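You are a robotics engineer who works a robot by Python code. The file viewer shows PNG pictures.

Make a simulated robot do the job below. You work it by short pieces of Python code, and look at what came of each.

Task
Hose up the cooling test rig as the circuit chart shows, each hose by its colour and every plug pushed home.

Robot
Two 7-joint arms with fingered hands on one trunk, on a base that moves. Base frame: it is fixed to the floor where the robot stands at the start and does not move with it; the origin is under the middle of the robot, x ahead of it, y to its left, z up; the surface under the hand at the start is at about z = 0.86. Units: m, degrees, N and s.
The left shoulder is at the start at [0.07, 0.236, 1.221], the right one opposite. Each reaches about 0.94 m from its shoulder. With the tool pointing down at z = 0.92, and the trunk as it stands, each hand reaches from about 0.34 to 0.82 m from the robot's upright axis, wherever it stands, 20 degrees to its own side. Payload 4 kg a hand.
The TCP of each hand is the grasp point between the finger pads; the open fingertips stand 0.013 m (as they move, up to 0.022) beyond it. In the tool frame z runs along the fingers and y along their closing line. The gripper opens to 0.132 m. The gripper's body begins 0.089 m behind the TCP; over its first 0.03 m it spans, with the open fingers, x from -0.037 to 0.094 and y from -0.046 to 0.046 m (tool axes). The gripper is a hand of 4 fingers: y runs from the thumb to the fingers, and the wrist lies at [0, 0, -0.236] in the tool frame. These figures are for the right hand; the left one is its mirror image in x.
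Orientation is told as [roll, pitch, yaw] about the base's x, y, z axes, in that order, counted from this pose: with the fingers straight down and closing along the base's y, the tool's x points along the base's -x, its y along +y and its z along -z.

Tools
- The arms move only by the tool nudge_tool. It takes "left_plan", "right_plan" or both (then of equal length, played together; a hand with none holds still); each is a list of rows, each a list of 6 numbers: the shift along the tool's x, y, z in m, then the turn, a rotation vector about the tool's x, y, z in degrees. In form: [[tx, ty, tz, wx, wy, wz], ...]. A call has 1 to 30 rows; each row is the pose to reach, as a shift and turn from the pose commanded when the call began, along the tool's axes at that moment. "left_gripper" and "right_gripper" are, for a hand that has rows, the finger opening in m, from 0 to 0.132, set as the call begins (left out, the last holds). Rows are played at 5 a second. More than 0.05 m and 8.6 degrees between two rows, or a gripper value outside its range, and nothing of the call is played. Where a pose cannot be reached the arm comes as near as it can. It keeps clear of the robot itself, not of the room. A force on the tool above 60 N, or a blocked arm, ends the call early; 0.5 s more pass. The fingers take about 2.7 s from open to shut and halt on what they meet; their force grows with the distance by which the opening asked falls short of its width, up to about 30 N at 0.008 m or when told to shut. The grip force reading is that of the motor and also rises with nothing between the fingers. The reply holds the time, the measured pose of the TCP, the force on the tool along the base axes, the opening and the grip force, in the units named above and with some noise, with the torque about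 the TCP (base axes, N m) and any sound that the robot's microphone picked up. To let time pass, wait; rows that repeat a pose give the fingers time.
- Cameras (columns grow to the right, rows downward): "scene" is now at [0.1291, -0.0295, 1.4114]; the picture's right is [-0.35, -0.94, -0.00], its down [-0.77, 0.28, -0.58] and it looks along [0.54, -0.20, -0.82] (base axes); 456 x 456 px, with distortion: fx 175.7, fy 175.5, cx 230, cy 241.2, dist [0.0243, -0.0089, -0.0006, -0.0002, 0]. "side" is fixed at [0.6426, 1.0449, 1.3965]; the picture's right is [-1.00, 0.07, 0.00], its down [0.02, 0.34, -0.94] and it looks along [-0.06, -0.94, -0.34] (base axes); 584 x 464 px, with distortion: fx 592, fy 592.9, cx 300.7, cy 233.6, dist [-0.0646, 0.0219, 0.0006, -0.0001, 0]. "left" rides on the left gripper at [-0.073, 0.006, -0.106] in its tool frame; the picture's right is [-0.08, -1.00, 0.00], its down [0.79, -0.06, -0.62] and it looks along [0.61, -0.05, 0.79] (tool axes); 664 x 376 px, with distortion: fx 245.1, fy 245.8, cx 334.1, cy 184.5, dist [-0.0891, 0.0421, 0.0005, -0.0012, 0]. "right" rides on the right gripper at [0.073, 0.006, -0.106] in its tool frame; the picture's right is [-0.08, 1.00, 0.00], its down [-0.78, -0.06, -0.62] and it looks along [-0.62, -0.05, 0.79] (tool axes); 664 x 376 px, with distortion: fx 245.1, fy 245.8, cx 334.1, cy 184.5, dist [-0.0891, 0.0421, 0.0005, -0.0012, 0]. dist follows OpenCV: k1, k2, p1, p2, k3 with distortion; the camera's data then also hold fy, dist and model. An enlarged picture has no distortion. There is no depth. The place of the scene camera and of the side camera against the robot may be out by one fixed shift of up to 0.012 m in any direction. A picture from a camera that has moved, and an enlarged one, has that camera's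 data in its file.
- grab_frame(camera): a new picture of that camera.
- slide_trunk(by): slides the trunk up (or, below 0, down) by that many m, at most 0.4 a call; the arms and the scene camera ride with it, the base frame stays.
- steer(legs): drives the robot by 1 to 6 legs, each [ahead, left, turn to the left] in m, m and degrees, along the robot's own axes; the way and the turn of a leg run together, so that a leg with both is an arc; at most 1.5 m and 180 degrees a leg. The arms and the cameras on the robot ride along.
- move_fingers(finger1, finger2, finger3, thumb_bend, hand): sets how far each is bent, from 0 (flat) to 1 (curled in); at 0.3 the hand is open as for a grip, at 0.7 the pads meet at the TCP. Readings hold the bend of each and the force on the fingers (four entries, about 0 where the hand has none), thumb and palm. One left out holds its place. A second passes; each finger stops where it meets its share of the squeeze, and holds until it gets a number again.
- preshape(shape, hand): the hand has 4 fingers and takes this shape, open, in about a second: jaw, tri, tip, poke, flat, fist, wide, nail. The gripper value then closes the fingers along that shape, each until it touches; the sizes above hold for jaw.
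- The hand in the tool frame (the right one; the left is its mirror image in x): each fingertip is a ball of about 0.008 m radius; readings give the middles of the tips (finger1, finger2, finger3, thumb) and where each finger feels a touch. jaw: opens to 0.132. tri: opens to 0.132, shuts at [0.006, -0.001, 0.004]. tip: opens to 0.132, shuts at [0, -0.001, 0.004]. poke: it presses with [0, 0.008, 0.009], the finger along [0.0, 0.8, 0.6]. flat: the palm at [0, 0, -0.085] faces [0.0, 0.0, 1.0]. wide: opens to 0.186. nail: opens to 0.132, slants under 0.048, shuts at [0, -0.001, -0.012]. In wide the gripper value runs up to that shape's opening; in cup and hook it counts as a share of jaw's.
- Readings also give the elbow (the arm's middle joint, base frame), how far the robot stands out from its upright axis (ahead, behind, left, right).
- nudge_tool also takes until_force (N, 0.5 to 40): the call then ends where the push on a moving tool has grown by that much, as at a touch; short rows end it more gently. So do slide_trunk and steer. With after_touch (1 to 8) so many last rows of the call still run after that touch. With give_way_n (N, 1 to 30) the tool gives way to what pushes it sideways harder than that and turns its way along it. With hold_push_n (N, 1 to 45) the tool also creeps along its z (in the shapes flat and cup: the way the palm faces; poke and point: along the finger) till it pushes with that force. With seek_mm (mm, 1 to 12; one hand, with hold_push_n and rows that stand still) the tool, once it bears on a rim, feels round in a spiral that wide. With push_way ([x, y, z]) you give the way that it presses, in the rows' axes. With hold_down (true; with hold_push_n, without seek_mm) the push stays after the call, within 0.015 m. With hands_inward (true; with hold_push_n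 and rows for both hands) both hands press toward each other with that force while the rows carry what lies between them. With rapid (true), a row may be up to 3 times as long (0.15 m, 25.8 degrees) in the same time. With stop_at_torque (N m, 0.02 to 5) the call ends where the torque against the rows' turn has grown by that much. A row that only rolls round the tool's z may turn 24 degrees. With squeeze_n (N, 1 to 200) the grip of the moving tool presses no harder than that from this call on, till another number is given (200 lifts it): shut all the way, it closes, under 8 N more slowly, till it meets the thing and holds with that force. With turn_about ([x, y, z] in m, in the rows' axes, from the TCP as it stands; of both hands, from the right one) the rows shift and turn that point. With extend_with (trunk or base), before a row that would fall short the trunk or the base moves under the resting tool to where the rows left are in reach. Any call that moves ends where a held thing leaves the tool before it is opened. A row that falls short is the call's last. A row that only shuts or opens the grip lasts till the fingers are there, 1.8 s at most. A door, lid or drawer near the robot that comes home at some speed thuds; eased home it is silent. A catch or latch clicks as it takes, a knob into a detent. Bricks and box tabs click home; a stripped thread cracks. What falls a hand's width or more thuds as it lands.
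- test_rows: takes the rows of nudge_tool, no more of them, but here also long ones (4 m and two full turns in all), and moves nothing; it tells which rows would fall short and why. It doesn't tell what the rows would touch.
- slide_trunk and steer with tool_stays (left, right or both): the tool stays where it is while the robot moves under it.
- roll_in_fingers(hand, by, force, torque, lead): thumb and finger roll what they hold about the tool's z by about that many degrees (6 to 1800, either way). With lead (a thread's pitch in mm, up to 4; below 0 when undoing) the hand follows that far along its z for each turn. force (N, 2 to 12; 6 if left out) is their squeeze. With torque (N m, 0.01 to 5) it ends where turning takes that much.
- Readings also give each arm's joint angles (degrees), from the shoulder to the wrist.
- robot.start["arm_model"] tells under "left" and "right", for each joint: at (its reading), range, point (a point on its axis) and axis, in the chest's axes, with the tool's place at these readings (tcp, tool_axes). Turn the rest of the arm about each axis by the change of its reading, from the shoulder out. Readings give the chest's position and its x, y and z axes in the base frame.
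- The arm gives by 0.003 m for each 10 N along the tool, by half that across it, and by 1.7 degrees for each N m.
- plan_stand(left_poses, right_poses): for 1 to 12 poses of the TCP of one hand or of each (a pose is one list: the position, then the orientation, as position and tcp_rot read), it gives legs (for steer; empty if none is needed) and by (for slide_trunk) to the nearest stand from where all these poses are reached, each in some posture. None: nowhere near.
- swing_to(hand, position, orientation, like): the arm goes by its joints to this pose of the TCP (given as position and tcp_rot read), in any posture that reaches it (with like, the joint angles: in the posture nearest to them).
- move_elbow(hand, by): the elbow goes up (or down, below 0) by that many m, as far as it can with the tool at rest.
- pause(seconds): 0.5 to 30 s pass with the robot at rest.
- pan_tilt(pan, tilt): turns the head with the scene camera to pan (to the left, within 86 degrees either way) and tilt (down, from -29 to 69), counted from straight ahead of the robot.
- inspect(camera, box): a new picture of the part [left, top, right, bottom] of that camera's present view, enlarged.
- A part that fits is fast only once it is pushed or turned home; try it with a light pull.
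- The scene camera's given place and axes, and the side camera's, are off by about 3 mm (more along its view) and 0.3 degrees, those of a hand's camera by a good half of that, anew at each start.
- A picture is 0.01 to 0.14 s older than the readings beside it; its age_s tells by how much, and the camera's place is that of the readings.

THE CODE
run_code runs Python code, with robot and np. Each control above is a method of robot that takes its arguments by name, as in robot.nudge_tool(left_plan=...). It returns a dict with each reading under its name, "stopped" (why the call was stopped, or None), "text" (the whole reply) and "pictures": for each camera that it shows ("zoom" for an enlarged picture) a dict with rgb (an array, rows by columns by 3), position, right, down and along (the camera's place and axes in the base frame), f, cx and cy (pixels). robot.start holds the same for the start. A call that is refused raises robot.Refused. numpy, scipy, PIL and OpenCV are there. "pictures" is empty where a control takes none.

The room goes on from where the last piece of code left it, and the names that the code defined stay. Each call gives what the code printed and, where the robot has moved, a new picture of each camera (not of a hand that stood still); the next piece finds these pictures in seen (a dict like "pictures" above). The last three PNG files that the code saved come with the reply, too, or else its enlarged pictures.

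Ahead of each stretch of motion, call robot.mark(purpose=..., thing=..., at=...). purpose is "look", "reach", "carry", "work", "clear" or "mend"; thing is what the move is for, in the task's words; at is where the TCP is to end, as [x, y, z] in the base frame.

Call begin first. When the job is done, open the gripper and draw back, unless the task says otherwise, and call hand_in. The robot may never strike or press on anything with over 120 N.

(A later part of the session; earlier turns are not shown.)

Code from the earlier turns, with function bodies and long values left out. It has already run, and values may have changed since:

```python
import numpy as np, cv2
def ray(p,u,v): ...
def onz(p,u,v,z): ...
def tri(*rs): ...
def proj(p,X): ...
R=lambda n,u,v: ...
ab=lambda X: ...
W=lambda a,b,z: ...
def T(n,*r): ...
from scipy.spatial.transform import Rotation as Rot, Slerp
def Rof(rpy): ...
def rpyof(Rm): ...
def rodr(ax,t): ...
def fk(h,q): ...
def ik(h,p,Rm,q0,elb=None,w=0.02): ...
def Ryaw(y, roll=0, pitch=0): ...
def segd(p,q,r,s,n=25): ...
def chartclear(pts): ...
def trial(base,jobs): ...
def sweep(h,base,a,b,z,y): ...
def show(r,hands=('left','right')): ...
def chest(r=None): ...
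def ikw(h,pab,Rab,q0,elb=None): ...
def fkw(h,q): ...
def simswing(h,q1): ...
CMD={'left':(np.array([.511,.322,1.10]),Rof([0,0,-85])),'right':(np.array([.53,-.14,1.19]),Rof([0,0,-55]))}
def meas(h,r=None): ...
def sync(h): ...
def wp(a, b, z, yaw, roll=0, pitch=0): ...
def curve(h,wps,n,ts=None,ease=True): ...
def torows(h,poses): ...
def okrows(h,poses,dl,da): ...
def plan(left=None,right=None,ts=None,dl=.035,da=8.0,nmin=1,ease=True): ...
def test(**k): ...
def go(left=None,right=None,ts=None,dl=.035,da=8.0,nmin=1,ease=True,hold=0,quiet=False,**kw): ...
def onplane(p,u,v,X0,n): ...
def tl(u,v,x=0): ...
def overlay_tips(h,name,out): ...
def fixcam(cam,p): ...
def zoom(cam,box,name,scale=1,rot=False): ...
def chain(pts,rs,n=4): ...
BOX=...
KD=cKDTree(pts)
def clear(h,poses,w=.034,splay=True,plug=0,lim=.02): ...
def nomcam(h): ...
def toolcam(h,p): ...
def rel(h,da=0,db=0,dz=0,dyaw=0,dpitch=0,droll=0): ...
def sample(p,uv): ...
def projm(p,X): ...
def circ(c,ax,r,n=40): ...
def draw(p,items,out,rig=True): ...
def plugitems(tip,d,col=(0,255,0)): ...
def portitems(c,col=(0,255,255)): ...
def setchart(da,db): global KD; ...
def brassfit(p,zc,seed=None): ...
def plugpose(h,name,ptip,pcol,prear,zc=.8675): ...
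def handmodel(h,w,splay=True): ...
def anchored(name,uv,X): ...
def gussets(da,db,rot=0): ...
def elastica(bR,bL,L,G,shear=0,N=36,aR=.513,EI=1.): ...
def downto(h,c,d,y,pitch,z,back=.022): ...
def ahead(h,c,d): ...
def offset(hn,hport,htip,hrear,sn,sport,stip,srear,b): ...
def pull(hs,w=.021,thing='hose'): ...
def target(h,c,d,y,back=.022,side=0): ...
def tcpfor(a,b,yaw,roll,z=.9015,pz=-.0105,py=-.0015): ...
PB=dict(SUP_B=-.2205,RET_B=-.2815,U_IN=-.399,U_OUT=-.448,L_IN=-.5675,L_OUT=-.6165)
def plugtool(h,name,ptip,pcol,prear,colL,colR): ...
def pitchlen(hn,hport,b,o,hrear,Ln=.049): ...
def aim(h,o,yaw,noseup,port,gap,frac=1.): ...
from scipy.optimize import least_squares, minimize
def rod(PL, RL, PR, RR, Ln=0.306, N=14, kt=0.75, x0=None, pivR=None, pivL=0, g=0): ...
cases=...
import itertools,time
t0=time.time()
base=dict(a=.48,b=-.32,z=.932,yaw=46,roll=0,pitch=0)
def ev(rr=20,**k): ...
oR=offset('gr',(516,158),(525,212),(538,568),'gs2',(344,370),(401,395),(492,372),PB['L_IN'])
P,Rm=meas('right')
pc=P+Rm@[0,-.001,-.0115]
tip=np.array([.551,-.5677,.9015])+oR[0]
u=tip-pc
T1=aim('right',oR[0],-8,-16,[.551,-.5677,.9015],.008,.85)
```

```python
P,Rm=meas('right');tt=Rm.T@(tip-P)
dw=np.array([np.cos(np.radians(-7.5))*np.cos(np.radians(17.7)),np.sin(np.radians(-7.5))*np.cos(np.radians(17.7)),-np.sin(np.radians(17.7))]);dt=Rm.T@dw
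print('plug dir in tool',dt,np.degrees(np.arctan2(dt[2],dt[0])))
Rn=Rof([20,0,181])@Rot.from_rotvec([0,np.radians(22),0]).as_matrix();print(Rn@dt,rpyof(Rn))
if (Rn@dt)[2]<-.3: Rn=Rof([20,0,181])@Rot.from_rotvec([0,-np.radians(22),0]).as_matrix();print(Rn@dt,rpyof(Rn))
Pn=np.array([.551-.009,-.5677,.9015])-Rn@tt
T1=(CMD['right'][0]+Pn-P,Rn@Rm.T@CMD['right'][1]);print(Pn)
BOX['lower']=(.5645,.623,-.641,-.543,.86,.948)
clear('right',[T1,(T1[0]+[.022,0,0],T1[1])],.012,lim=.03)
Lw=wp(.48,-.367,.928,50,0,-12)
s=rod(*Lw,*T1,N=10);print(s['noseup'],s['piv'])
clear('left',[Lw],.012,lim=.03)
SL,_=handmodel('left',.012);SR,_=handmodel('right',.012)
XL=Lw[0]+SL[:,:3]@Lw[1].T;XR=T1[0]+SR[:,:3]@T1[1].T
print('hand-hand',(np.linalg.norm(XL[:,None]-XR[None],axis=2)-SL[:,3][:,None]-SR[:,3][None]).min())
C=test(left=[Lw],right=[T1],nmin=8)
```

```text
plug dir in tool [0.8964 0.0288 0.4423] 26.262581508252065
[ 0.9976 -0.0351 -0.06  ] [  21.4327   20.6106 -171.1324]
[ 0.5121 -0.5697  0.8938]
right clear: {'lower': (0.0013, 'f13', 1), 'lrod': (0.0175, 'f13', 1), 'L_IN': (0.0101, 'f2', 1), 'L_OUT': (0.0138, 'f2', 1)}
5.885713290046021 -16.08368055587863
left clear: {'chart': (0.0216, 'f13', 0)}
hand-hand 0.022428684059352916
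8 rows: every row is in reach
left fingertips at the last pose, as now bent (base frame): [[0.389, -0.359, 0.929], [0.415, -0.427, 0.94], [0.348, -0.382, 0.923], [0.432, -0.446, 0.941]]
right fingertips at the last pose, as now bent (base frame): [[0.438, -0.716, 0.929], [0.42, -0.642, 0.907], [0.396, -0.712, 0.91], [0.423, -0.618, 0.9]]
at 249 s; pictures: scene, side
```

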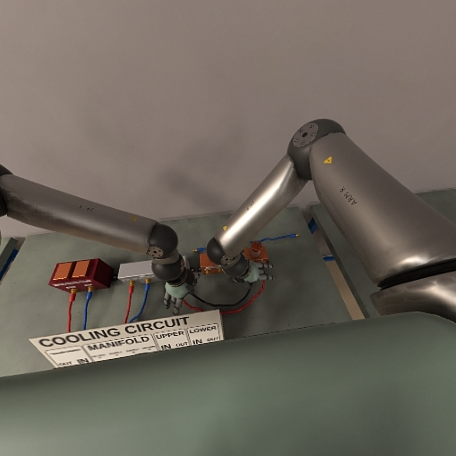

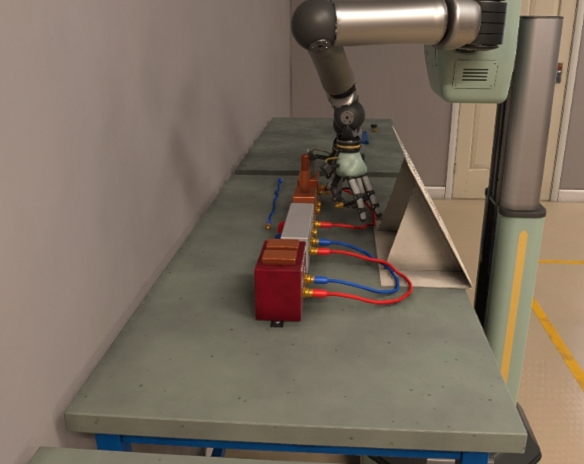

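```python
robot.mark(purpose='mend',thing='level the black plug that pivoted in the pinch',at=list(W(*Pn)))
Lw=wp(.482,-.366,.927,51,0,-11)
r=go(left=[(CMD['left'][0]*.35+Lw[0]*.65,Rof([0,-7,49])),Lw],right=[(CMD['right'][0]*.7+T1[0]*.3,CMD['right'][1]@Rot.from_rotvec([0,np.radians(4),0]).as_matrix()),T1],ts=[.45,1],nmin=8)
p=zoom('right',[260,50,400,215],'gr',1.6)
p=zoom('side',[312,180,342,205],'gs2',1.6)
```

```text
t 250.4 stopped None
left ab [ 0.4809 -0.3438  0.9287] rpy [-0.4 -5.6 48.4] F [-1.4  0.5 -0.6] w 0.0083 gf 21.7 ff [0.0, 19.0, 0.1, 0.0, 18.7, 0.0] q [91.1, 12.9, -122.4, 124.3, -67.3, -19.3, -23.3] elb [ 0.56 -0.14  1.37]
right ab [ 0.5121 -0.5684  0.896 ] rpy [  20.9   10.6 -175.2] F [ 0.2 -0.2  0.2] w 0.0086 gf 22.4 ff [0.0, 18.8, 0.0, 0.0, 18.6, 0.0] q [92.3, -1.5, -136.0, 116.2, -70.7, -19.3, -64.9] elb [ 0.56 -0.63  1.38]
left_touch [None, [0.0001, 0.0051, -0.0125], None, [0.0002, -0.0086, -0.0136]]
left hand out of reach, approached as far as the arm can row 4 (row 4: the arm would meet the other arm; short by 0.007 m and 2.0 degrees)
right_touch [None, [0.0004, 0.0053, -0.0117], None, [0.0004, -0.009, -0.0135]]
left joints allow a turn about the tool's z of [150.0, -20.0]
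right joints allow a turn about the tool's z of [240.0, 0.0]
at 251 s; pictures: scene, right, left, side, gr.png, gs2.png
```

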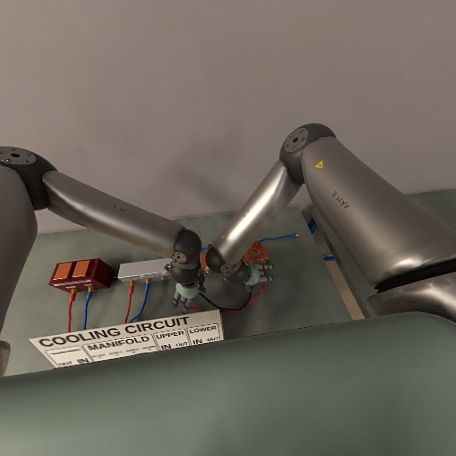

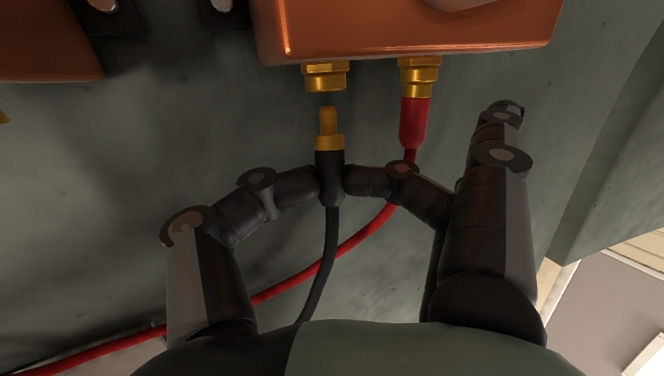

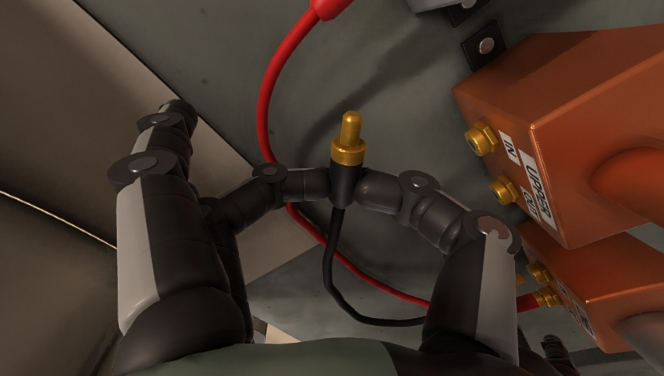

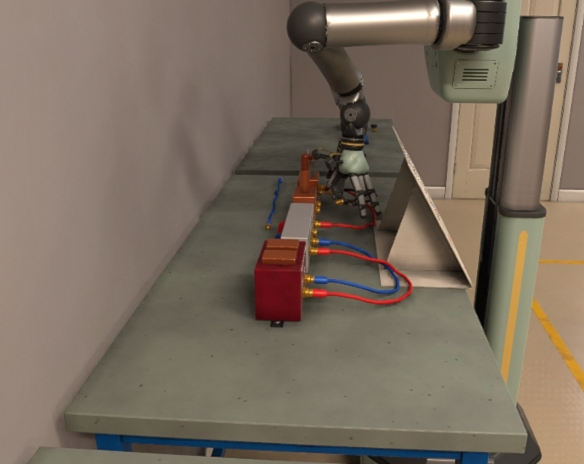

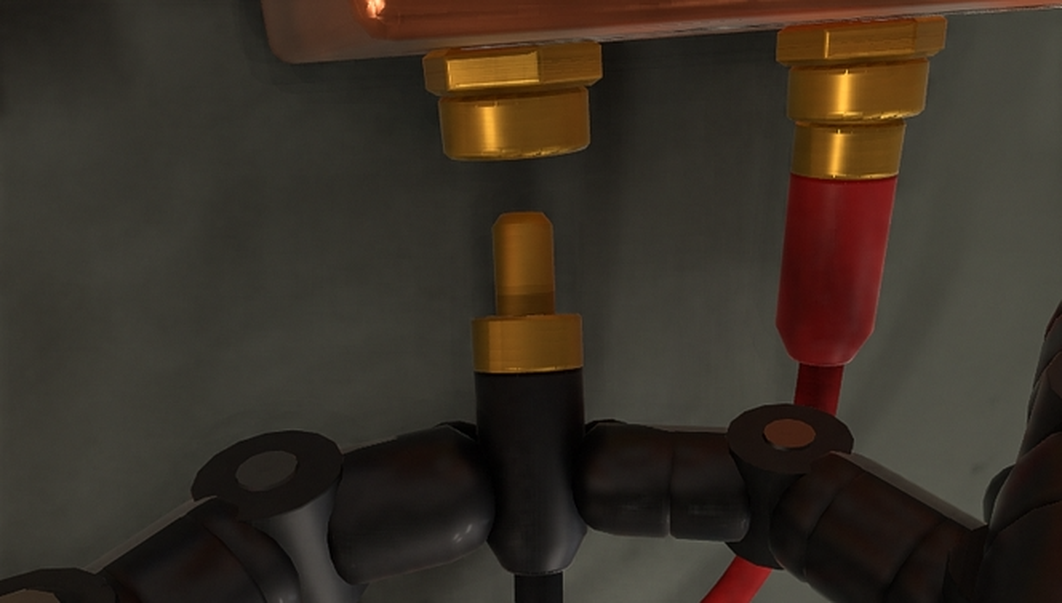

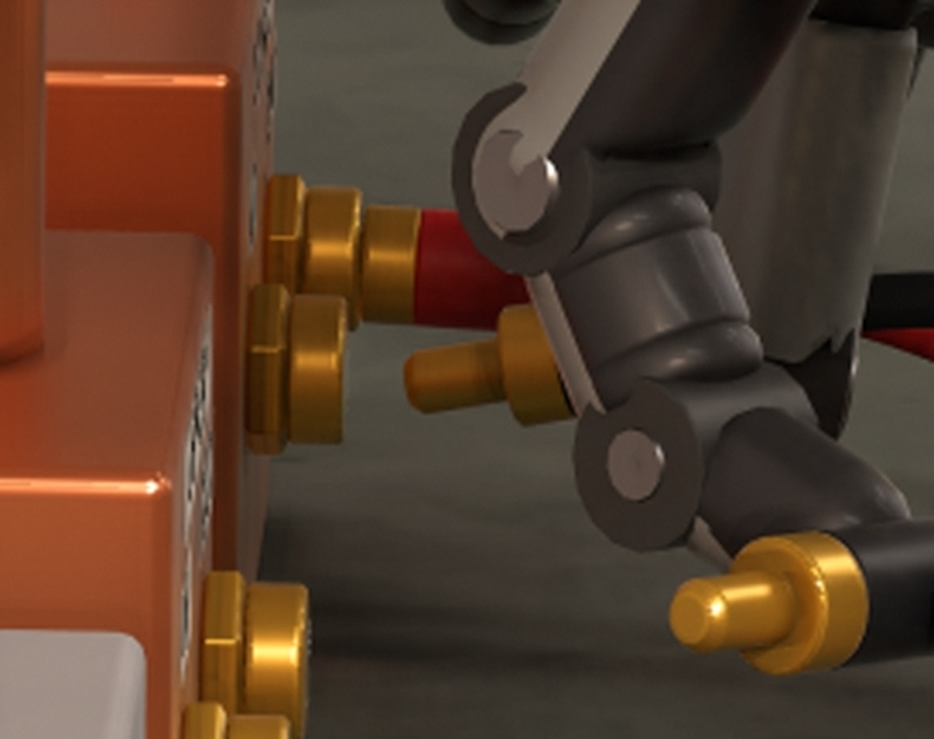

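```python
sync('left');sync('right')
oR=offset('gr',(516,152),(523,212),(538,568),'gs2',(344,370),(406,383),(503,368),PB['L_IN'])
P,Rm=meas('right');pc=P+Rm@[0,-.001,-.0115];tip=np.array([.551,-.5677,.9015])+oR[0];u=tip-pc;tt=Rm.T@(tip-P)
print('pinch->tip',u,'yaw',np.degrees(np.arctan2(u[1],u[0])),'up',np.degrees(np.arcsin(u[2]/np.linalg.norm(u))),'tt',tt)
Rn=Rm@Rot.from_rotvec([0,np.radians(10),0]).as_matrix();Rn=Rof([0,0,1])@Rn
Pn=np.array([.551-.005,-.5677,.9015])-Rn@tt;T1=(Pn,Rn);print(Pn,rpyof(Rn))
for l in (CMD['left'],rel('left',.008,-.008,-.008,4,0,-4),rel('left',.012,-.015,-.008,5,0,-7)):
    s=rod(*l,*T1,N=10);print('free',round(s['noseup'],1));clear('left',[l],.012,lim=.03);test(left=[l],right=[T1],nmin=5)
s=rod(*CMD['left'],P,Rm,N=10);print('free now',s['noseup'])
```

```text
shift [-0.003  -0.0009  0.0006] tip-port [-0.0075 -0.0009 -0.0018] res 0.0001 yaw -5.2 noseup -11.8 len 0.0486
pinch->tip [ 0.0337 -0.0051 -0.0065] yaw -8.549799122315678 up -10.813628271297087 tt [0.0314 0.0019 0.003 ]
[ 0.5763 -0.5688  0.9103] [-158.1023  -19.9141   -7.5963]
free 16.9
left clear: {}
Traceback (most recent call last):
  File "code138", line 9, in <module>
    s=rod(*l,*T1,N=10);print('free',round(s['noseup'],1));clear('left',[l],.012,lim=.03);test(left=[l],right=[T1],nmin=5)
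                                                                                         ~~~~^^^^^^^^^^^^^^^^^^^^^^^^^^^^
  File "code15", line 35, in test
    C=plan(**k);r=robot.test_rows(**{h+'_plan':torows(h,C[h]) for h in C});print(len(list(C.values())[0]),'rows:',r['text'][:700]);return C
  File "code15", line 33, in plan
    raise Exception('too long')
Exception: too long
at 251 s; pictures: none, as the robot has not moved
```

```python
Rz=lambda d:Rot.from_euler('z',d,degrees=True).as_matrix()
Ry=lambda d:Rot.from_euler('y',d,degrees=True).as_matrix()
Rn=Rz(1.5)@Rm@Ry(10.5)
Pn=np.array([.551-.005,-.5677,.9015])-Rn@tt;T1=(Pn,Rn);print(Pn,rpyof(Rn))
for l in (CMD['left'],rel('left',.008,-.008,-.008,4,0,-4),rel('left',.012,-.015,-.008,5,0,-7)):
    s=rod(*l,*T1,N=10);print('free',round(s['noseup'],1));clear('left',[l],.012,lim=.03);C=test(left=[l],right=[T1],nmin=5)
clear('right',[T1,(T1[0]+[.019,0,0],T1[1])],.012,lim=.02)
s=rod(*CMD['left'],P,Rm,N=10);print('free now',s['noseup'])
```

```text
[ 0.5159 -0.5703  0.8925] [  21.9663   20.3779 -169.7048]
free -13.3
left clear: {}
5 rows: right hand would fall short: row 3, 4, 5 (row 3: the arm would meet the other arm; short by 0.002 m and 4.0 degrees; another posture of the arm reaches the last pose; with extend_with the robot looks for a place from which the rows are in reach)
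left fingertips at the last pose, as now bent (base frame): [[0.394, -0.337, 0.927], [0.42, -0.404, 0.941], [0.353, -0.359, 0.927], [0.436, -0.424, 0.942]]
right fingertips at the last pose, as now bent (base frame): [[0.444, -0.717, 0.928], [0.425, -0.644, 0.907], [0.402, -0.714, 0.909], [0.427, -0.62, 0.899]]
free -6.9
left clear: {'upper': (0.028, 'thumb', 0)}
5 rows: right hand would fall short: row 3, 4, 5 (row 3: the arm would meet the other arm; short by 0.002 m and 4.0 degrees; another posture of the arm reaches the last pose; with extend_with the robot looks for a place from which the rows are in reach)
left fingertips at the last pose, as now bent (base frame): [[0.397, -0.348, 0.914], [0.425, -0.413, 0.932], [0.357, -0.373, 0.912], [0.443, -0.432, 0.935]]
right fingertips at the last pose, as now bent (base frame): [[0.444, -0.717, 0.928], [0.425, -0.644, 0.907], [0.402, -0.714, 0.909], [0.427, -0.62, 0.899]]
free -3.5
left clear: {'upper': (0.0261, 'thumb', 0), 'chart': (0.029, 'f13', 0), 'U_IN': (0.0285, 'thumb', 0)}
5 rows: right hand would fall short: row 3, 4, 5 (row 3: the arm would meet the other arm; short by 0.002 m and 3.0 degrees; another posture of the arm reaches the last pose; with extend_with the robot looks for a place from which the rows are in reach)
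left fingertips at the last pose, as now bent (base frame): [[0.399, -0.356, 0.91], [0.428, -0.42, 0.932], [0.359, -0.382, 0.908], [0.446, -0.439, 0.936]]
right fingertips at the last pose, as now bent (base frame): [[0.444, -0.717, 0.928], [0.425, -0.644, 0.907], [0.402, -0.714, 0.909], [0.427, -0.62, 0.899]]
right clear: {'lower': (-0.0004, 'f13', 1), 'L_OUT': (0.0126, 'f2', 1), 'L_IN': (0.0098, 'f2', 1), 'lrod': (0.016, 'f13', 1)}
free now -10.041054946318326
at 251 s; pictures: scene, side
```

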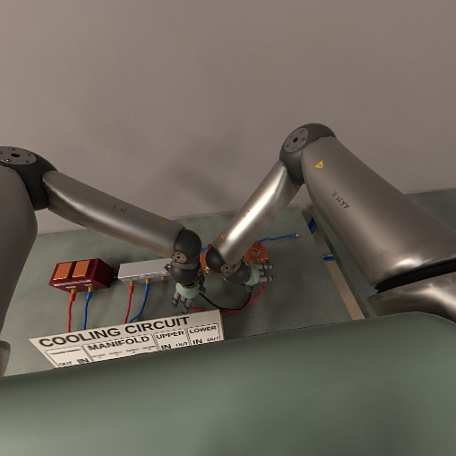

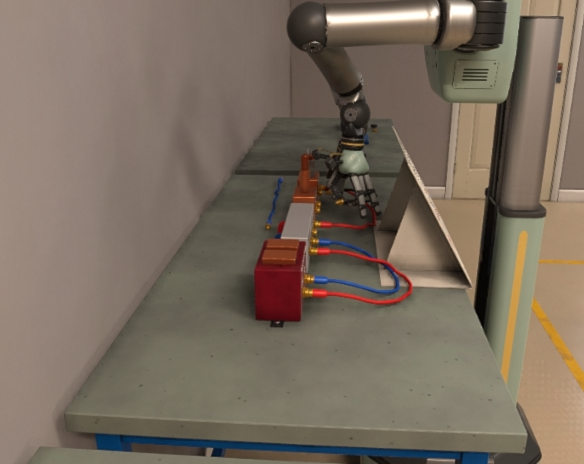

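```python
RED=np.array([[.515,-.2815,.9015],[.49,-.283,.90],[.46,-.292,.893],[.435,-.315,.886],[.42,-.345,.882],[.405,-.39,.875],[.398,-.44,.87],[.41,-.51,.872],[.44,-.57,.882],[.48,-.61,.897],[.515,-.6165,.9015]])
RED=np.vstack([RED[i]+(RED[i+1]-RED[i])*t for i in range(len(RED)-1) for t in np.arange(0,1,.2)])
SL,NL=handmodel('left',.012)
def clr(pose,S_=SL):
    X=pose[0]+S_[:,:3]@pose[1].T
    D={'chart':(KD.query(X)[0]-S_[:,3]).min(),'red':(np.linalg.norm(X[:,None]-RED[None],axis=2).min(1)-S_[:,3]-.004).min()}
    m=9
    for k,b in BOX.items():
        lo,hi=np.array(b[::2]),np.array(b[1::2]);q=np.maximum(lo-X,X-hi)
        m=min(m,(np.linalg.norm(np.maximum(q,0),axis=1)+np.minimum(q.max(1),0)-S_[:,3]).min())
    D['box']=m;return D
wr=lambda p,l=.236:p[0]+p[1]@[0,0,-l]
print('wrist dist now',np.linalg.norm(wr(CMD['left'])-wr(CMD['right'])),np.linalg.norm(wr(CMD['left'],.28)-wr(CMD['right'],.28)))
Rn=Rz(1.5)@Rm@Ry(4);T2=(np.array([.5155,-.5705,.8915]),Rn)
res=[]
for a,b,z,yaw,roll,pitch in itertools.product((.49,.505),(-.345,-.36),(.915,.928),(55,70,85),(0,-8),(0,-8)):
    l=wp(a,b,z,yaw,roll,pitch);c=clr(l);wd=np.linalg.norm(wr(l)-wr(T2))
    if min(c.values())<.008 or wd<.145: continue
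    s=rod(*l,*T2,N=8);res.append((abs(s['noseup']),round(s['noseup'],1),(a,b,z,yaw,roll,pitch),round(wd,3),{k:round(v,3) for k,v in c.items()},s['ML'].round(1)))
for x in sorted(res,key=lambda x:x[0])[:14]: print(x[1:])
```

```text
wrist dist now 0.13775602546543933 0.12278011543117116
(np.float64(-0.6), (0.505, -0.36, 0.928, 85, -8, 0), np.float64(0.149), {'chart': np.float64(0.027), 'red': np.float64(0.02), 'box': np.float64(0.012)}, array([-2.2,  0.4, 17. ]))
(np.float64(1.6), (0.49, -0.36, 0.928, 85, 0, 0), np.float64(0.151), {'chart': np.float64(0.021), 'red': np.float64(0.037), 'box': np.float64(0.017)}, array([-1.9, -1.7, 16.2]))
(np.float64(2.6), (0.49, -0.36, 0.928, 85, -8, 0), np.float64(0.148), {'chart': np.float64(0.017), 'red': np.float64(0.026), 'box': np.float64(0.024)}, array([-2.2, -0.3, 16.2]))
(np.float64(-6.1), (0.505, -0.36, 0.928, 70, -8, 0), np.float64(0.157), {'chart': np.float64(0.017), 'red': np.float64(0.018), 'box': np.float64(0.011)}, array([-2.2,  0.9, 13.3]))
(np.float64(-6.3), (0.49, -0.36, 0.915, 55, 0, 0), np.float64(0.147), {'chart': np.float64(0.025), 'red': np.float64(0.02), 'box': np.float64(0.016)}, array([-1.5, -0.3,  8.1]))
(np.float64(6.4), (0.49, -0.36, 0.915, 85, 0, 0), np.float64(0.147), {'chart': np.float64(0.018), 'red': np.float64(0.025), 'box': np.float64(0.01)}, array([-1.4, -2.7, 16.2]))
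(np.float64(-6.5), (0.505, -0.345, 0.915, 85, -8, 0), np.float64(0.159), {'chart': np.float64(0.015), 'red': np.float64(0.009), 'box': np.float64(0.019)}, array([-1.8,  1.1, 15.6]))
(np.float64(-6.8), (0.49, -0.36, 0.915, 55, -8, 0), np.float64(0.159), {'chart': np.float64(0.022), 'red': np.float64(0.011), 'box': np.float64(0.025)}, array([-1.8,  0.5,  7.9]))
(np.float64(-6.9), (0.49, -0.345, 0.915, 55, -8, -8), np.float64(0.147), {'chart': np.float64(0.034), 'red': np.float64(0.017), 'box': np.float64(0.026)}, array([-1.5,  1.3,  5.8]))
(np.float64(-8.0), (0.505, -0.345, 0.915, 85, 0, 0), np.float64(0.165), {'chart': np.float64(0.02), 'red': np.float64(0.02), 'box': np.float64(0.016)}, array([-1.6, -0.2, 15.7]))
(np.float64(-8.8), (0.49, -0.345, 0.928, 85, 0, 0), np.float64(0.165), {'chart': np.float64(0.011), 'red': np.float64(0.038), 'box': np.float64(0.025)}, array([-1.9, -0. , 14.8]))
(np.float64(-9.0), (0.49, -0.345, 0.915, 70, -8, 0), np.float64(0.166), {'chart': np.float64(0.01), 'red': np.float64(0.017), 'box': np.float64(0.022)}, array([-1.8,  1.1, 10.8]))
(np.float64(-9.2), (0.49, -0.36, 0.928, 55, 0, 0), np.float64(0.151), {'chart': np.float64(0.028), 'red': np.float64(0.031), 'box': np.float64(0.022)}, array([-1.8, -0.1,  7.9]))
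(np.float64(-9.2), (0.49, -0.345, 0.915, 70, 0, 0), np.float64(0.16), {'chart': np.float64(0.013), 'red': np.float64(0.027), 'box': np.float64(0.012)}, array([-1.5,  0. , 11. ]))
at 251 s; pictures: none, as the robot has not moved
```

```python
Lw=rel('left',.002,-.002,-.002,0,0,-4);print(clr(Lw),np.linalg.norm(wr(Lw)-wr(rel('right',.004,.0011,.0023))))
robot.mark(purpose='work',thing='push the black hose plug home in Lower IN',at=list(W(.531,-.571,.891)))
r=go(left=[Lw,Lw],right=[rel('right',.0035,.0012,.0025),rel('right',.0088,.0008,.0018)],ts=[.5,1],nmin=6,until_force=3)
p=zoom('right',[260,50,400,215],'gr',1.6)
p=zoom('side',[312,180,342,205],'gs2',1.6)
```

```text
{'chart': np.float64(0.041788673156340744), 'red': np.float64(0.03215663338152565), 'box': np.float64(0.03775616416644889)} 0.14416449164105544
t 252.2 stopped None
left ab [ 0.4838 -0.3481  0.9272] rpy [-4.4 -5.6 48.8] F [0.8 0.2 0.3] w 0.0083 gf 22.1 ff [0.1, 18.9, 0.0, 0.0, 18.7, 0.1] q [90.5, 14.2, -123.3, 126.1, -65.6, -24.8, -23.2] elb [ 0.55 -0.13  1.37]
right ab [ 0.5212 -0.5683  0.8987] rpy [  20.9   10.5 -175.2] F [ 0.  -0.2 -0.2] w 0.0086 gf 21.9 ff [0.0, 19.2, 0.0, 0.0, 18.6, 0.0] q [92.8, -1.0, -135.7, 115.1, -70.4, -18.5, -66.7] elb [ 0.56 -0.63  1.38]
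left_touch [None, [0.0004, 0.005, -0.0118], None, [0.001, -0.0088, -0.013]]
right_touch [None, [-0.0006, 0.0066, -0.0128], None, [0.0, -0.0089, -0.0126]]
left joints allow a turn about the tool's z of [150.0, -200.0]
right joints allow a turn about the tool's z of [240.0, -100.0]
at 252 s; pictures: scene, right, left, side, gr.png, gs2.png
```

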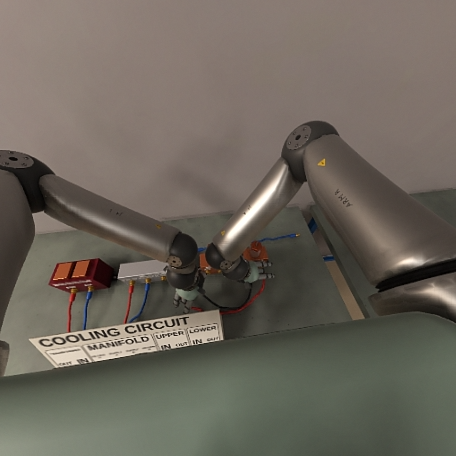

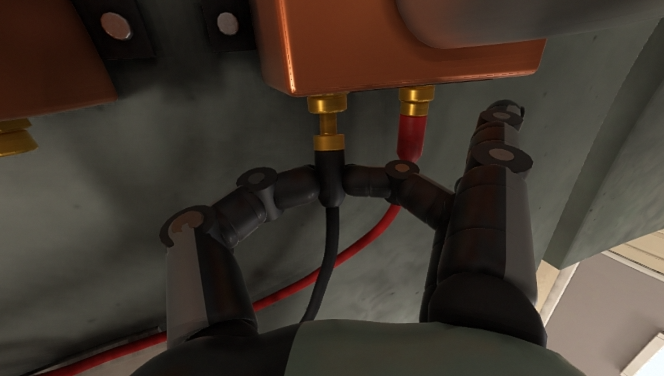

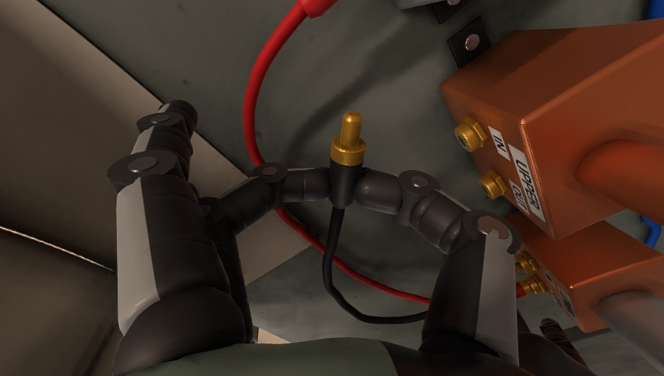

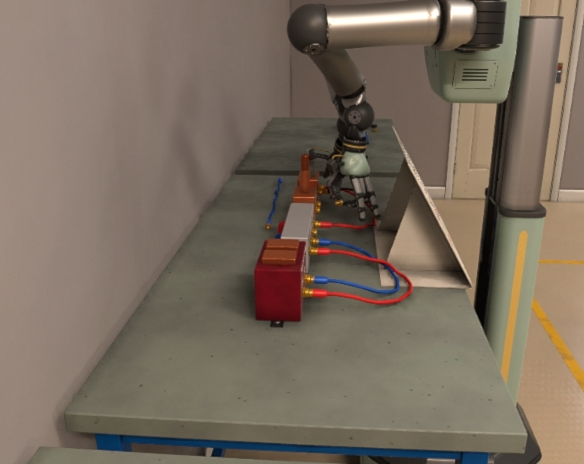

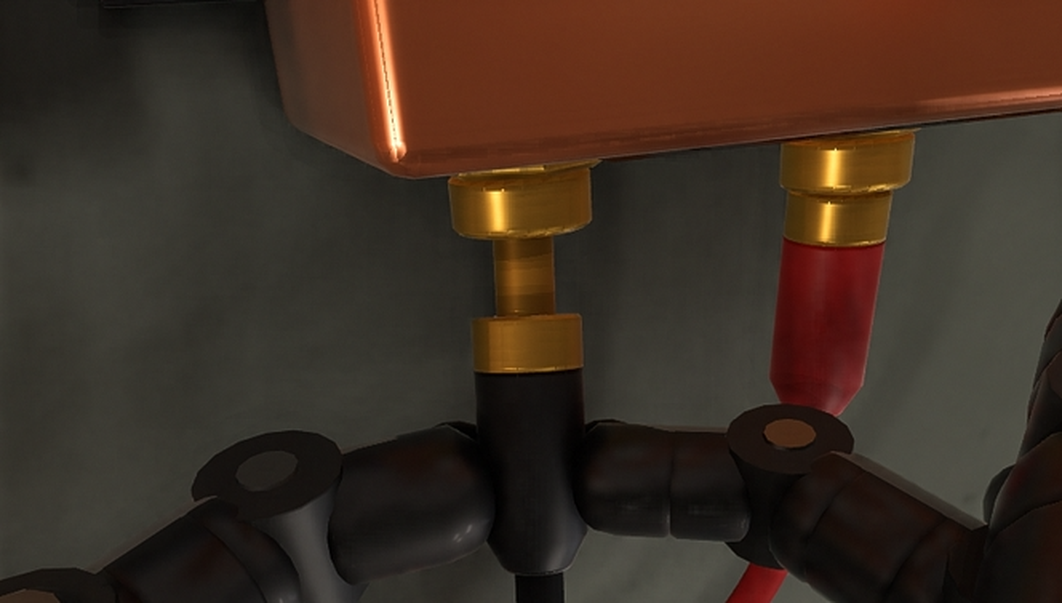

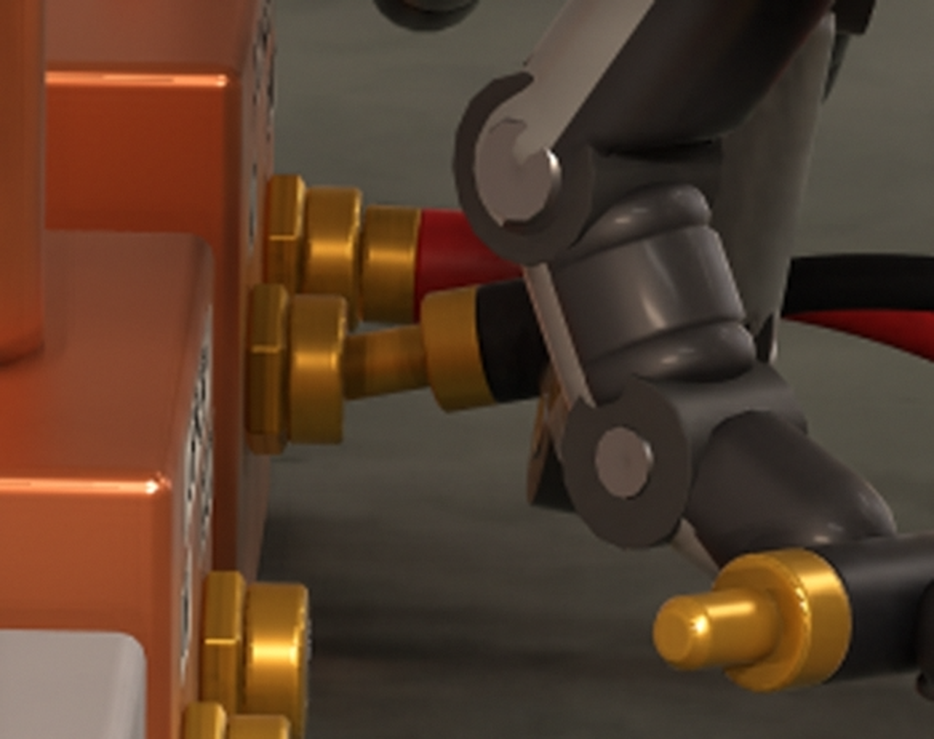

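```python
r=go(right=[rel('right',.0003,-.0015,-.004),rel('right',.0015,-.0027,-.0074)],nmin=6,until_force=5)
p=zoom('side',[312,180,342,205],'gs2',1.6)
p=zoom('right',[260,50,400,215],'gr',1.3)
```

```text
t 253.7 stopped None
right ab [ 0.5207 -0.5705  0.8908] rpy [  20.8   10.8 -175.1] F [-2.1  1.   2.1] w 0.0087 gf 21.7 ff [0.0, 19.6, 0.0, 0.0, 19.4, 0.0] q [92.0, -0.9, -136.5, 114.3, -69.8, -19.4, -67.3] elb [ 0.56 -0.64  1.38]
left_touch [None, [0.0, 0.0055, -0.0126], None, [0.0007, -0.0089, -0.0122]]
right_touch [None, [-0.0004, 0.0059, -0.0122], None, [0.0002, -0.0092, -0.0131]]
right joints allow a turn about the tool's z of [240.0, -100.0]
at 255 s; pictures: scene, right, side, gs2.png, gr.png
```

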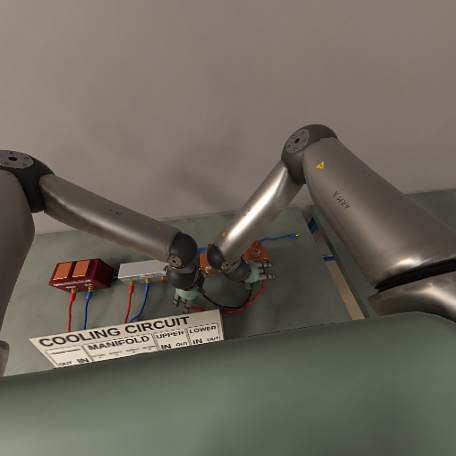

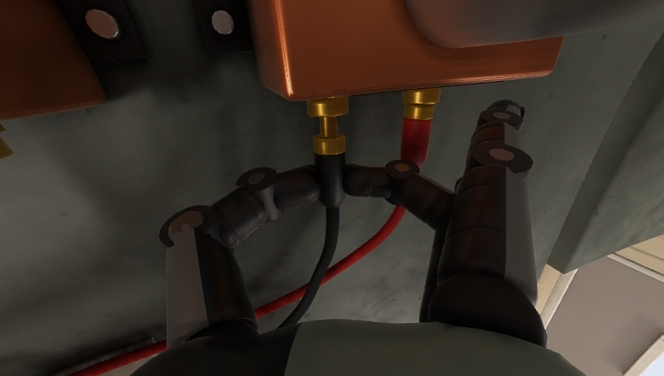

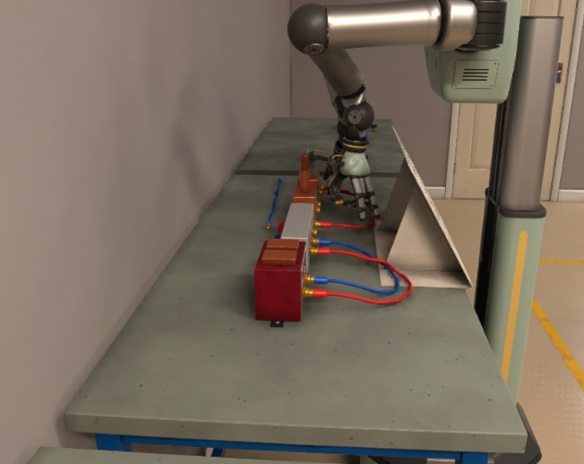

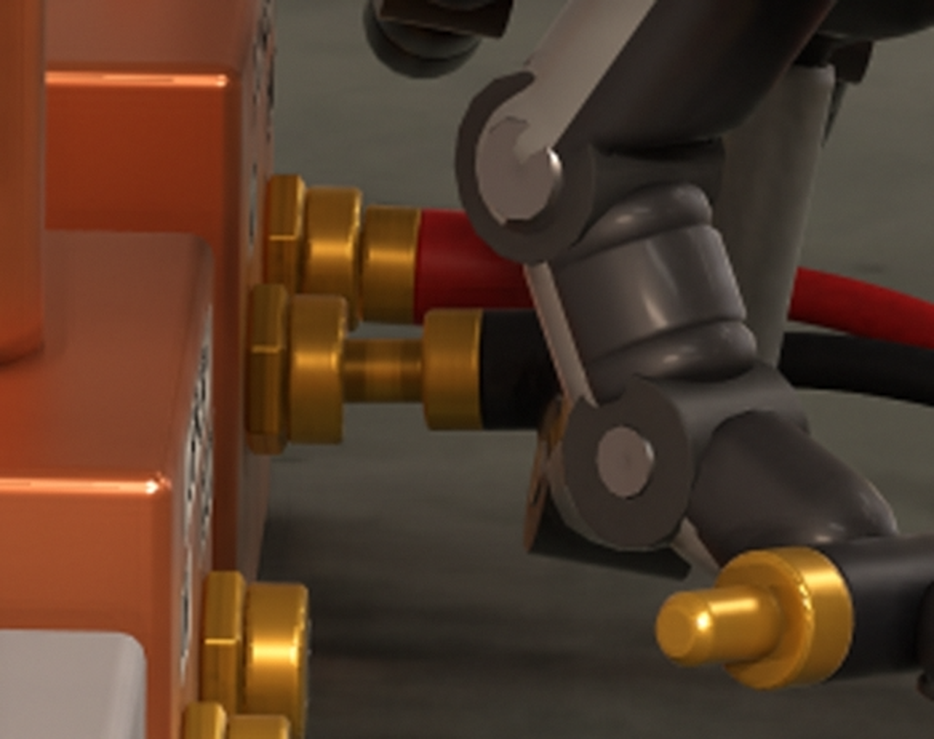

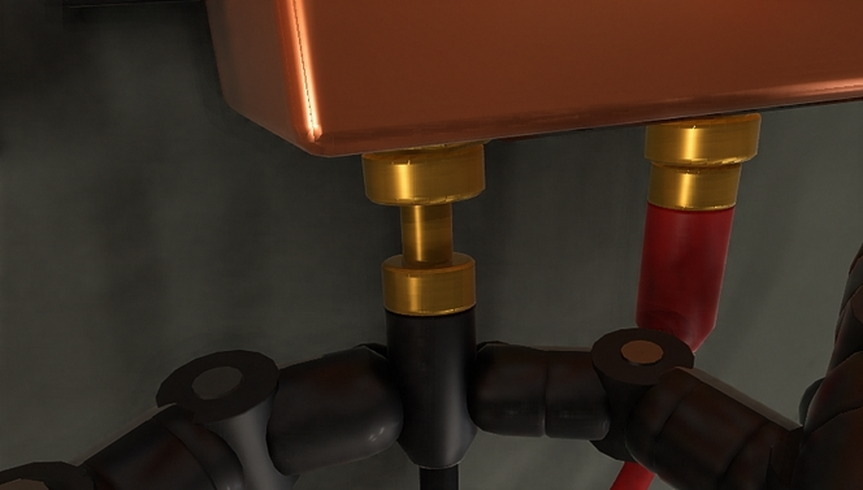

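```python
r=go(right=[rel('right',.018,0,-.0012)],nmin=7,hold=1,until_force=18)
p=zoom('side',[312,180,342,205],'gs2',1.6)
```

```text
t 256.7 stopped None
right ab [ 0.5345 -0.5709  0.8905] rpy [  20.9   10.5 -175. ] F [-16.8  -1.7   1.6] w 0.0093 gf 22.1 ff [0.0, 22.0, 0.0, 0.0, 20.1, 0.0] q [92.2, -0.1, -136.7, 112.1, -68.6, -18.5, -70.7] elb [ 0.56 -0.65  1.37]
left_touch [None, [-0.0004, 0.0043, -0.0119], None, [-0.0002, -0.0084, -0.0137]]
right_touch [None, [0.0002, 0.0055, -0.0121], None, [0.0005, -0.0085, -0.0146]]
right joints allow a turn about the tool's z of [250.0, -100.0]
heard snap
at 257 s; pictures: scene, right, side, gs2.png
```

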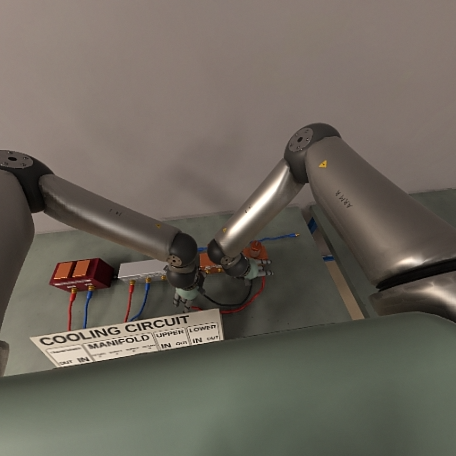

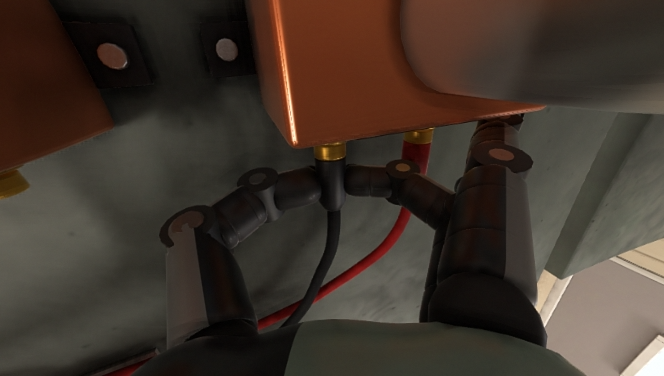

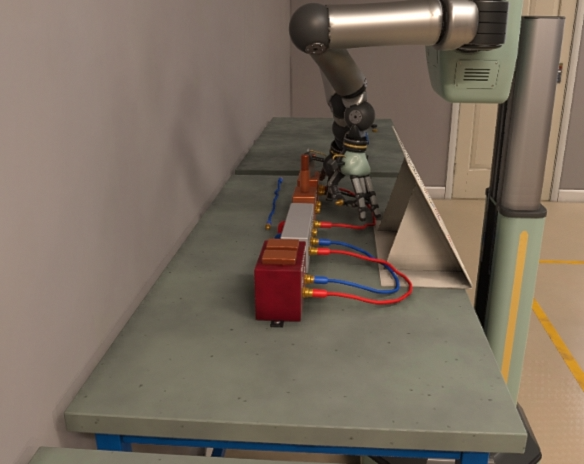

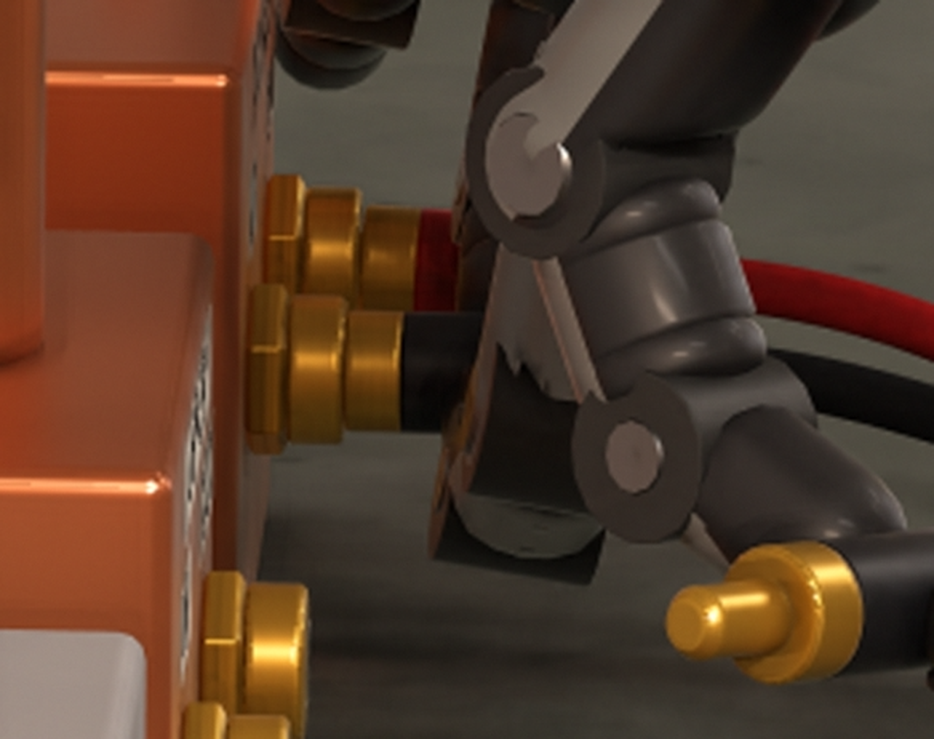

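```python
robot.mark(purpose='work',thing='light pull on the black plug in Lower IN',at=list(W(.531,-.571,.890)))
r=go(right=[rel('right',-.0102,0,0)],nmin=4,hold=2);print(ab(r['right_mean force']),ab(r['right_wrist_force']))
p=zoom('side',[312,180,342,205],'gs2',1.0)
```

```text
t 258.2 stopped None
right ab [ 0.5316 -0.5705  0.8895] rpy [  20.9   10.8 -175.2] F [ 2.3 -0.7  0.4] w 0.0082 gf 22.3 ff [0.1, 19.5, 0.0, 0.0, 18.6, 0.0] q [92.1, -0.3, -136.5, 113.0, -69.3, -19.1, -69.2] elb [ 0.56 -0.64  1.38]
left_mean force [-0.3, 0.48, -0.22]
left_touch [None, [0.0002, 0.0048, -0.0123], None, [0.0002, -0.0091, -0.0125]]
right_mean force [2.2, -1.34, 0.83]
right_touch [None, [-0.0002, 0.0065, -0.0122], None, [0.0004, -0.0085, -0.0127]]
right joints allow a turn about the tool's z of [240.0, -100.0]
[ 2.369  -1.0117  0.83  ] [ 2.3204 -0.6752  0.4   ]
at 258 s; pictures: scene, side, gs2.png
```

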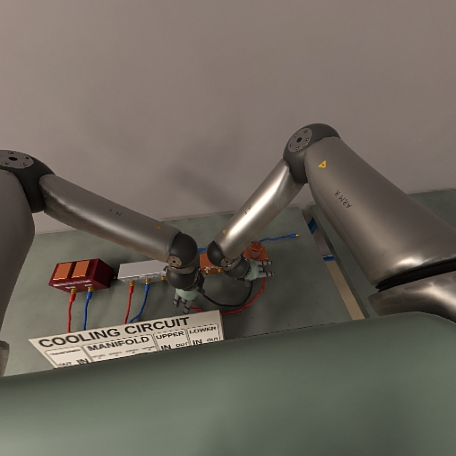

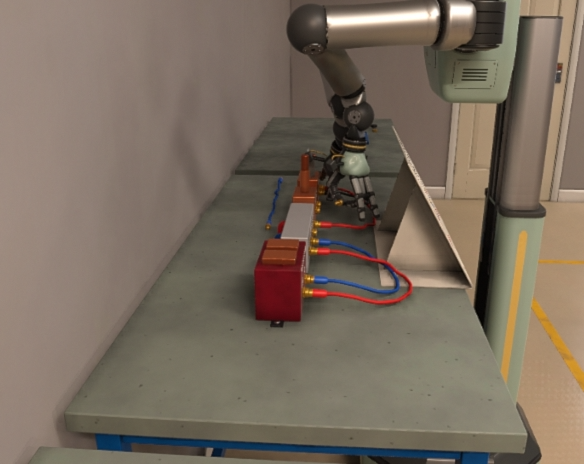

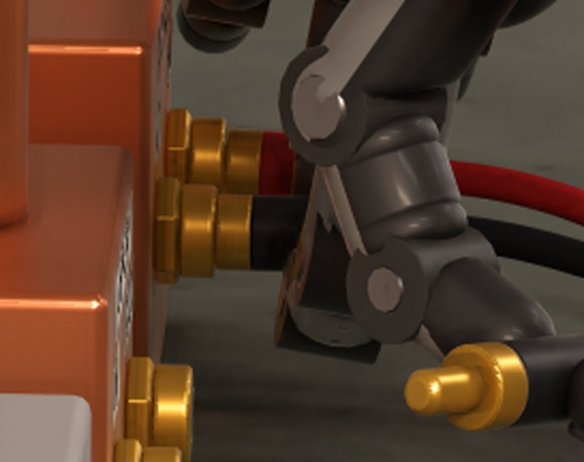

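```python
sync('left');sync('right')
FIX=tcpfor(.530,-.5677,180,20,pz=-.0115,py=0)
for roll in (12,15,20):
    FL=tcpfor(.503,PB['U_OUT'],0,roll,pz=-.012,py=-.0015)
    x0=None
    s=rod(*wp(.484,-.348,.927,49,-4,-5.6),*FIX,pivR=0,N=10);x0=s['x'];print('start ML',s['ML'].round(1))
    Lp=[wp(.478,-.385,.922,30,4,-3),wp(.475,-.425,.908,10,roll*.8),wp(.482,FL[0][1],.897,0,roll),FL]
    for l in Lp:
        s=rod(*l,*FIX,pivR=0,N=10,x0=x0);x0=s['x'];print(roll,l[0],'ML',s['ML'].round(1),'apex',s['P'][s['P'][:,0].argmin()].round(3),'bmax',s['P'][:,1].max().round(3))
    for pv in(-10,10): print('   piv',pv,rod(*FL,*FIX,pivR=0,N=10,x0=x0,pivL=pv)['ML'].round(1))
    clear('left',Lp+[(FL[0]+[.028,0,0],FL[1])],.012,lim=.025)
```

```text
start ML [-1.7 -0.7  2.1]
12 [ 0.478 -0.385  0.922] ML [-1.5 -0.8 -0.3] apex [ 0.386 -0.479  0.919] bmax -0.393
12 [ 0.475 -0.425  0.908] ML [-1.  -0.2 -2.6] apex [ 0.372 -0.499  0.913] bmax -0.429
12 [ 0.482 -0.444  0.897] ML [-0.6  0.4 -2.7] apex [ 0.372 -0.503  0.906] bmax -0.446
12 [ 0.503  -0.444   0.8901] ML [-0.3 -0.  -0.3] apex [ 0.383 -0.522  0.902] bmax -0.446
   piv -10 [-0.1  1.2 -0.8]
   piv 10 [-0.6 -1.3  0.1]
left clear: {'urod': (0.0018, 'cam', 4), 'U_IN': (0.0087, 'f2', 4), 'upper': (-0.001, 'f13', 4), 'U_OUT': (0.0088, 'thumb', 4), 'manif': (0.0237, 'f13', 4)}
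start ML [-1.7 -0.7  2.1]
15 [ 0.478 -0.385  0.922] ML [-1.5 -0.8 -0.3] apex [ 0.386 -0.479  0.919] bmax -0.393
15 [ 0.475 -0.425  0.908] ML [-0.9 -0.  -2.6] apex [ 0.372 -0.499  0.913] bmax -0.43
15 [ 0.482  -0.4434  0.897 ] ML [-0.4  0.5 -2.7] apex [ 0.372 -0.503  0.906] bmax -0.446
15 [ 0.503  -0.4434  0.8903] ML [-0.2  0.  -0.3] apex [ 0.383 -0.522  0.902] bmax -0.446
   piv -10 [ 0.   1.3 -0.9]
   piv 10 [-0.4 -1.3  0.3]
left clear: {'urod': (0.0039, 'cam', 2), 'U_IN': (0.0091, 'f2', 4), 'upper': (-0.0009, 'f13', 4), 'U_OUT': (0.0088, 'thumb', 4), 'manif': (0.0249, 'f13', 4)}
start ML [-1.7 -0.7  2.1]
20 [ 0.478 -0.385  0.922] ML [-1.5 -0.8 -0.3] apex [ 0.386 -0.479  0.919] bmax -0.393
20 [ 0.475 -0.425  0.908] ML [-0.8  0.1 -2.5] apex [ 0.372 -0.5    0.912] bmax -0.431
20 [ 0.482  -0.4425  0.897 ] ML [-0.2  0.8 -2.6] apex [ 0.372 -0.503  0.905] bmax -0.446
20 [ 0.503  -0.4425  0.8907] ML [-0.   0.1 -0.3] apex [ 0.383 -0.522  0.902] bmax -0.446
   piv -10 [ 0.2  1.5 -1.1]
   piv 10 [-0.2 -1.3  0.5]
left clear: {'urod': (0.0035, 'cam', 1), 'U_IN': (0.0101, 'f2', 4), 'upper': (-0.0008, 'f13', 4), 'U_OUT': (0.0087, 'thumb', 4)}
at 258 s; pictures: none, as the robot has not moved
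```

```python
BOX['upper']=(.5645,.623,-.472,-.375,.86,.948)
FL=tcpfor(.503,PB['U_OUT'],0,16,pz=-.012,py=-.0015)
Ra=[rel('right',0,0,.0005),rel('right',-.008,0,.018),wp(.50,-.588,.955,180,11,5),wp(.505,-.67,1.0,160,3,0)]
clear('right',Ra,.027,lim=.015)
print([round(np.linalg.norm(wr(CMD['left'])-wr(x)),3) for x in Ra])
C=test(right=Ra,ts=[.2,.38,.65,1],nmin=14)
p=zoom('scene',[180,222,310,262],'sc1',1.8)
```

```text
right clear: {'lower': (0.0055, 'f13', 0), 'lrod': (0.0148, 'cam', 0), 'L_IN': (0.0127, 'f2', 0), 'L_OUT': (0.0124, 'f2', 0)}
[np.float64(0.151), np.float64(0.144), np.float64(0.193), np.float64(0.319)]
14 rows: every row is in reach
right fingertips at the last pose, as now bent (base frame): [[0.385, -0.821, 1.002], [0.399, -0.745, 1.011], [0.346, -0.795, 1.001], [0.411, -0.722, 1.013]]
at 258 s; pictures: scene, side, sc1.png
```

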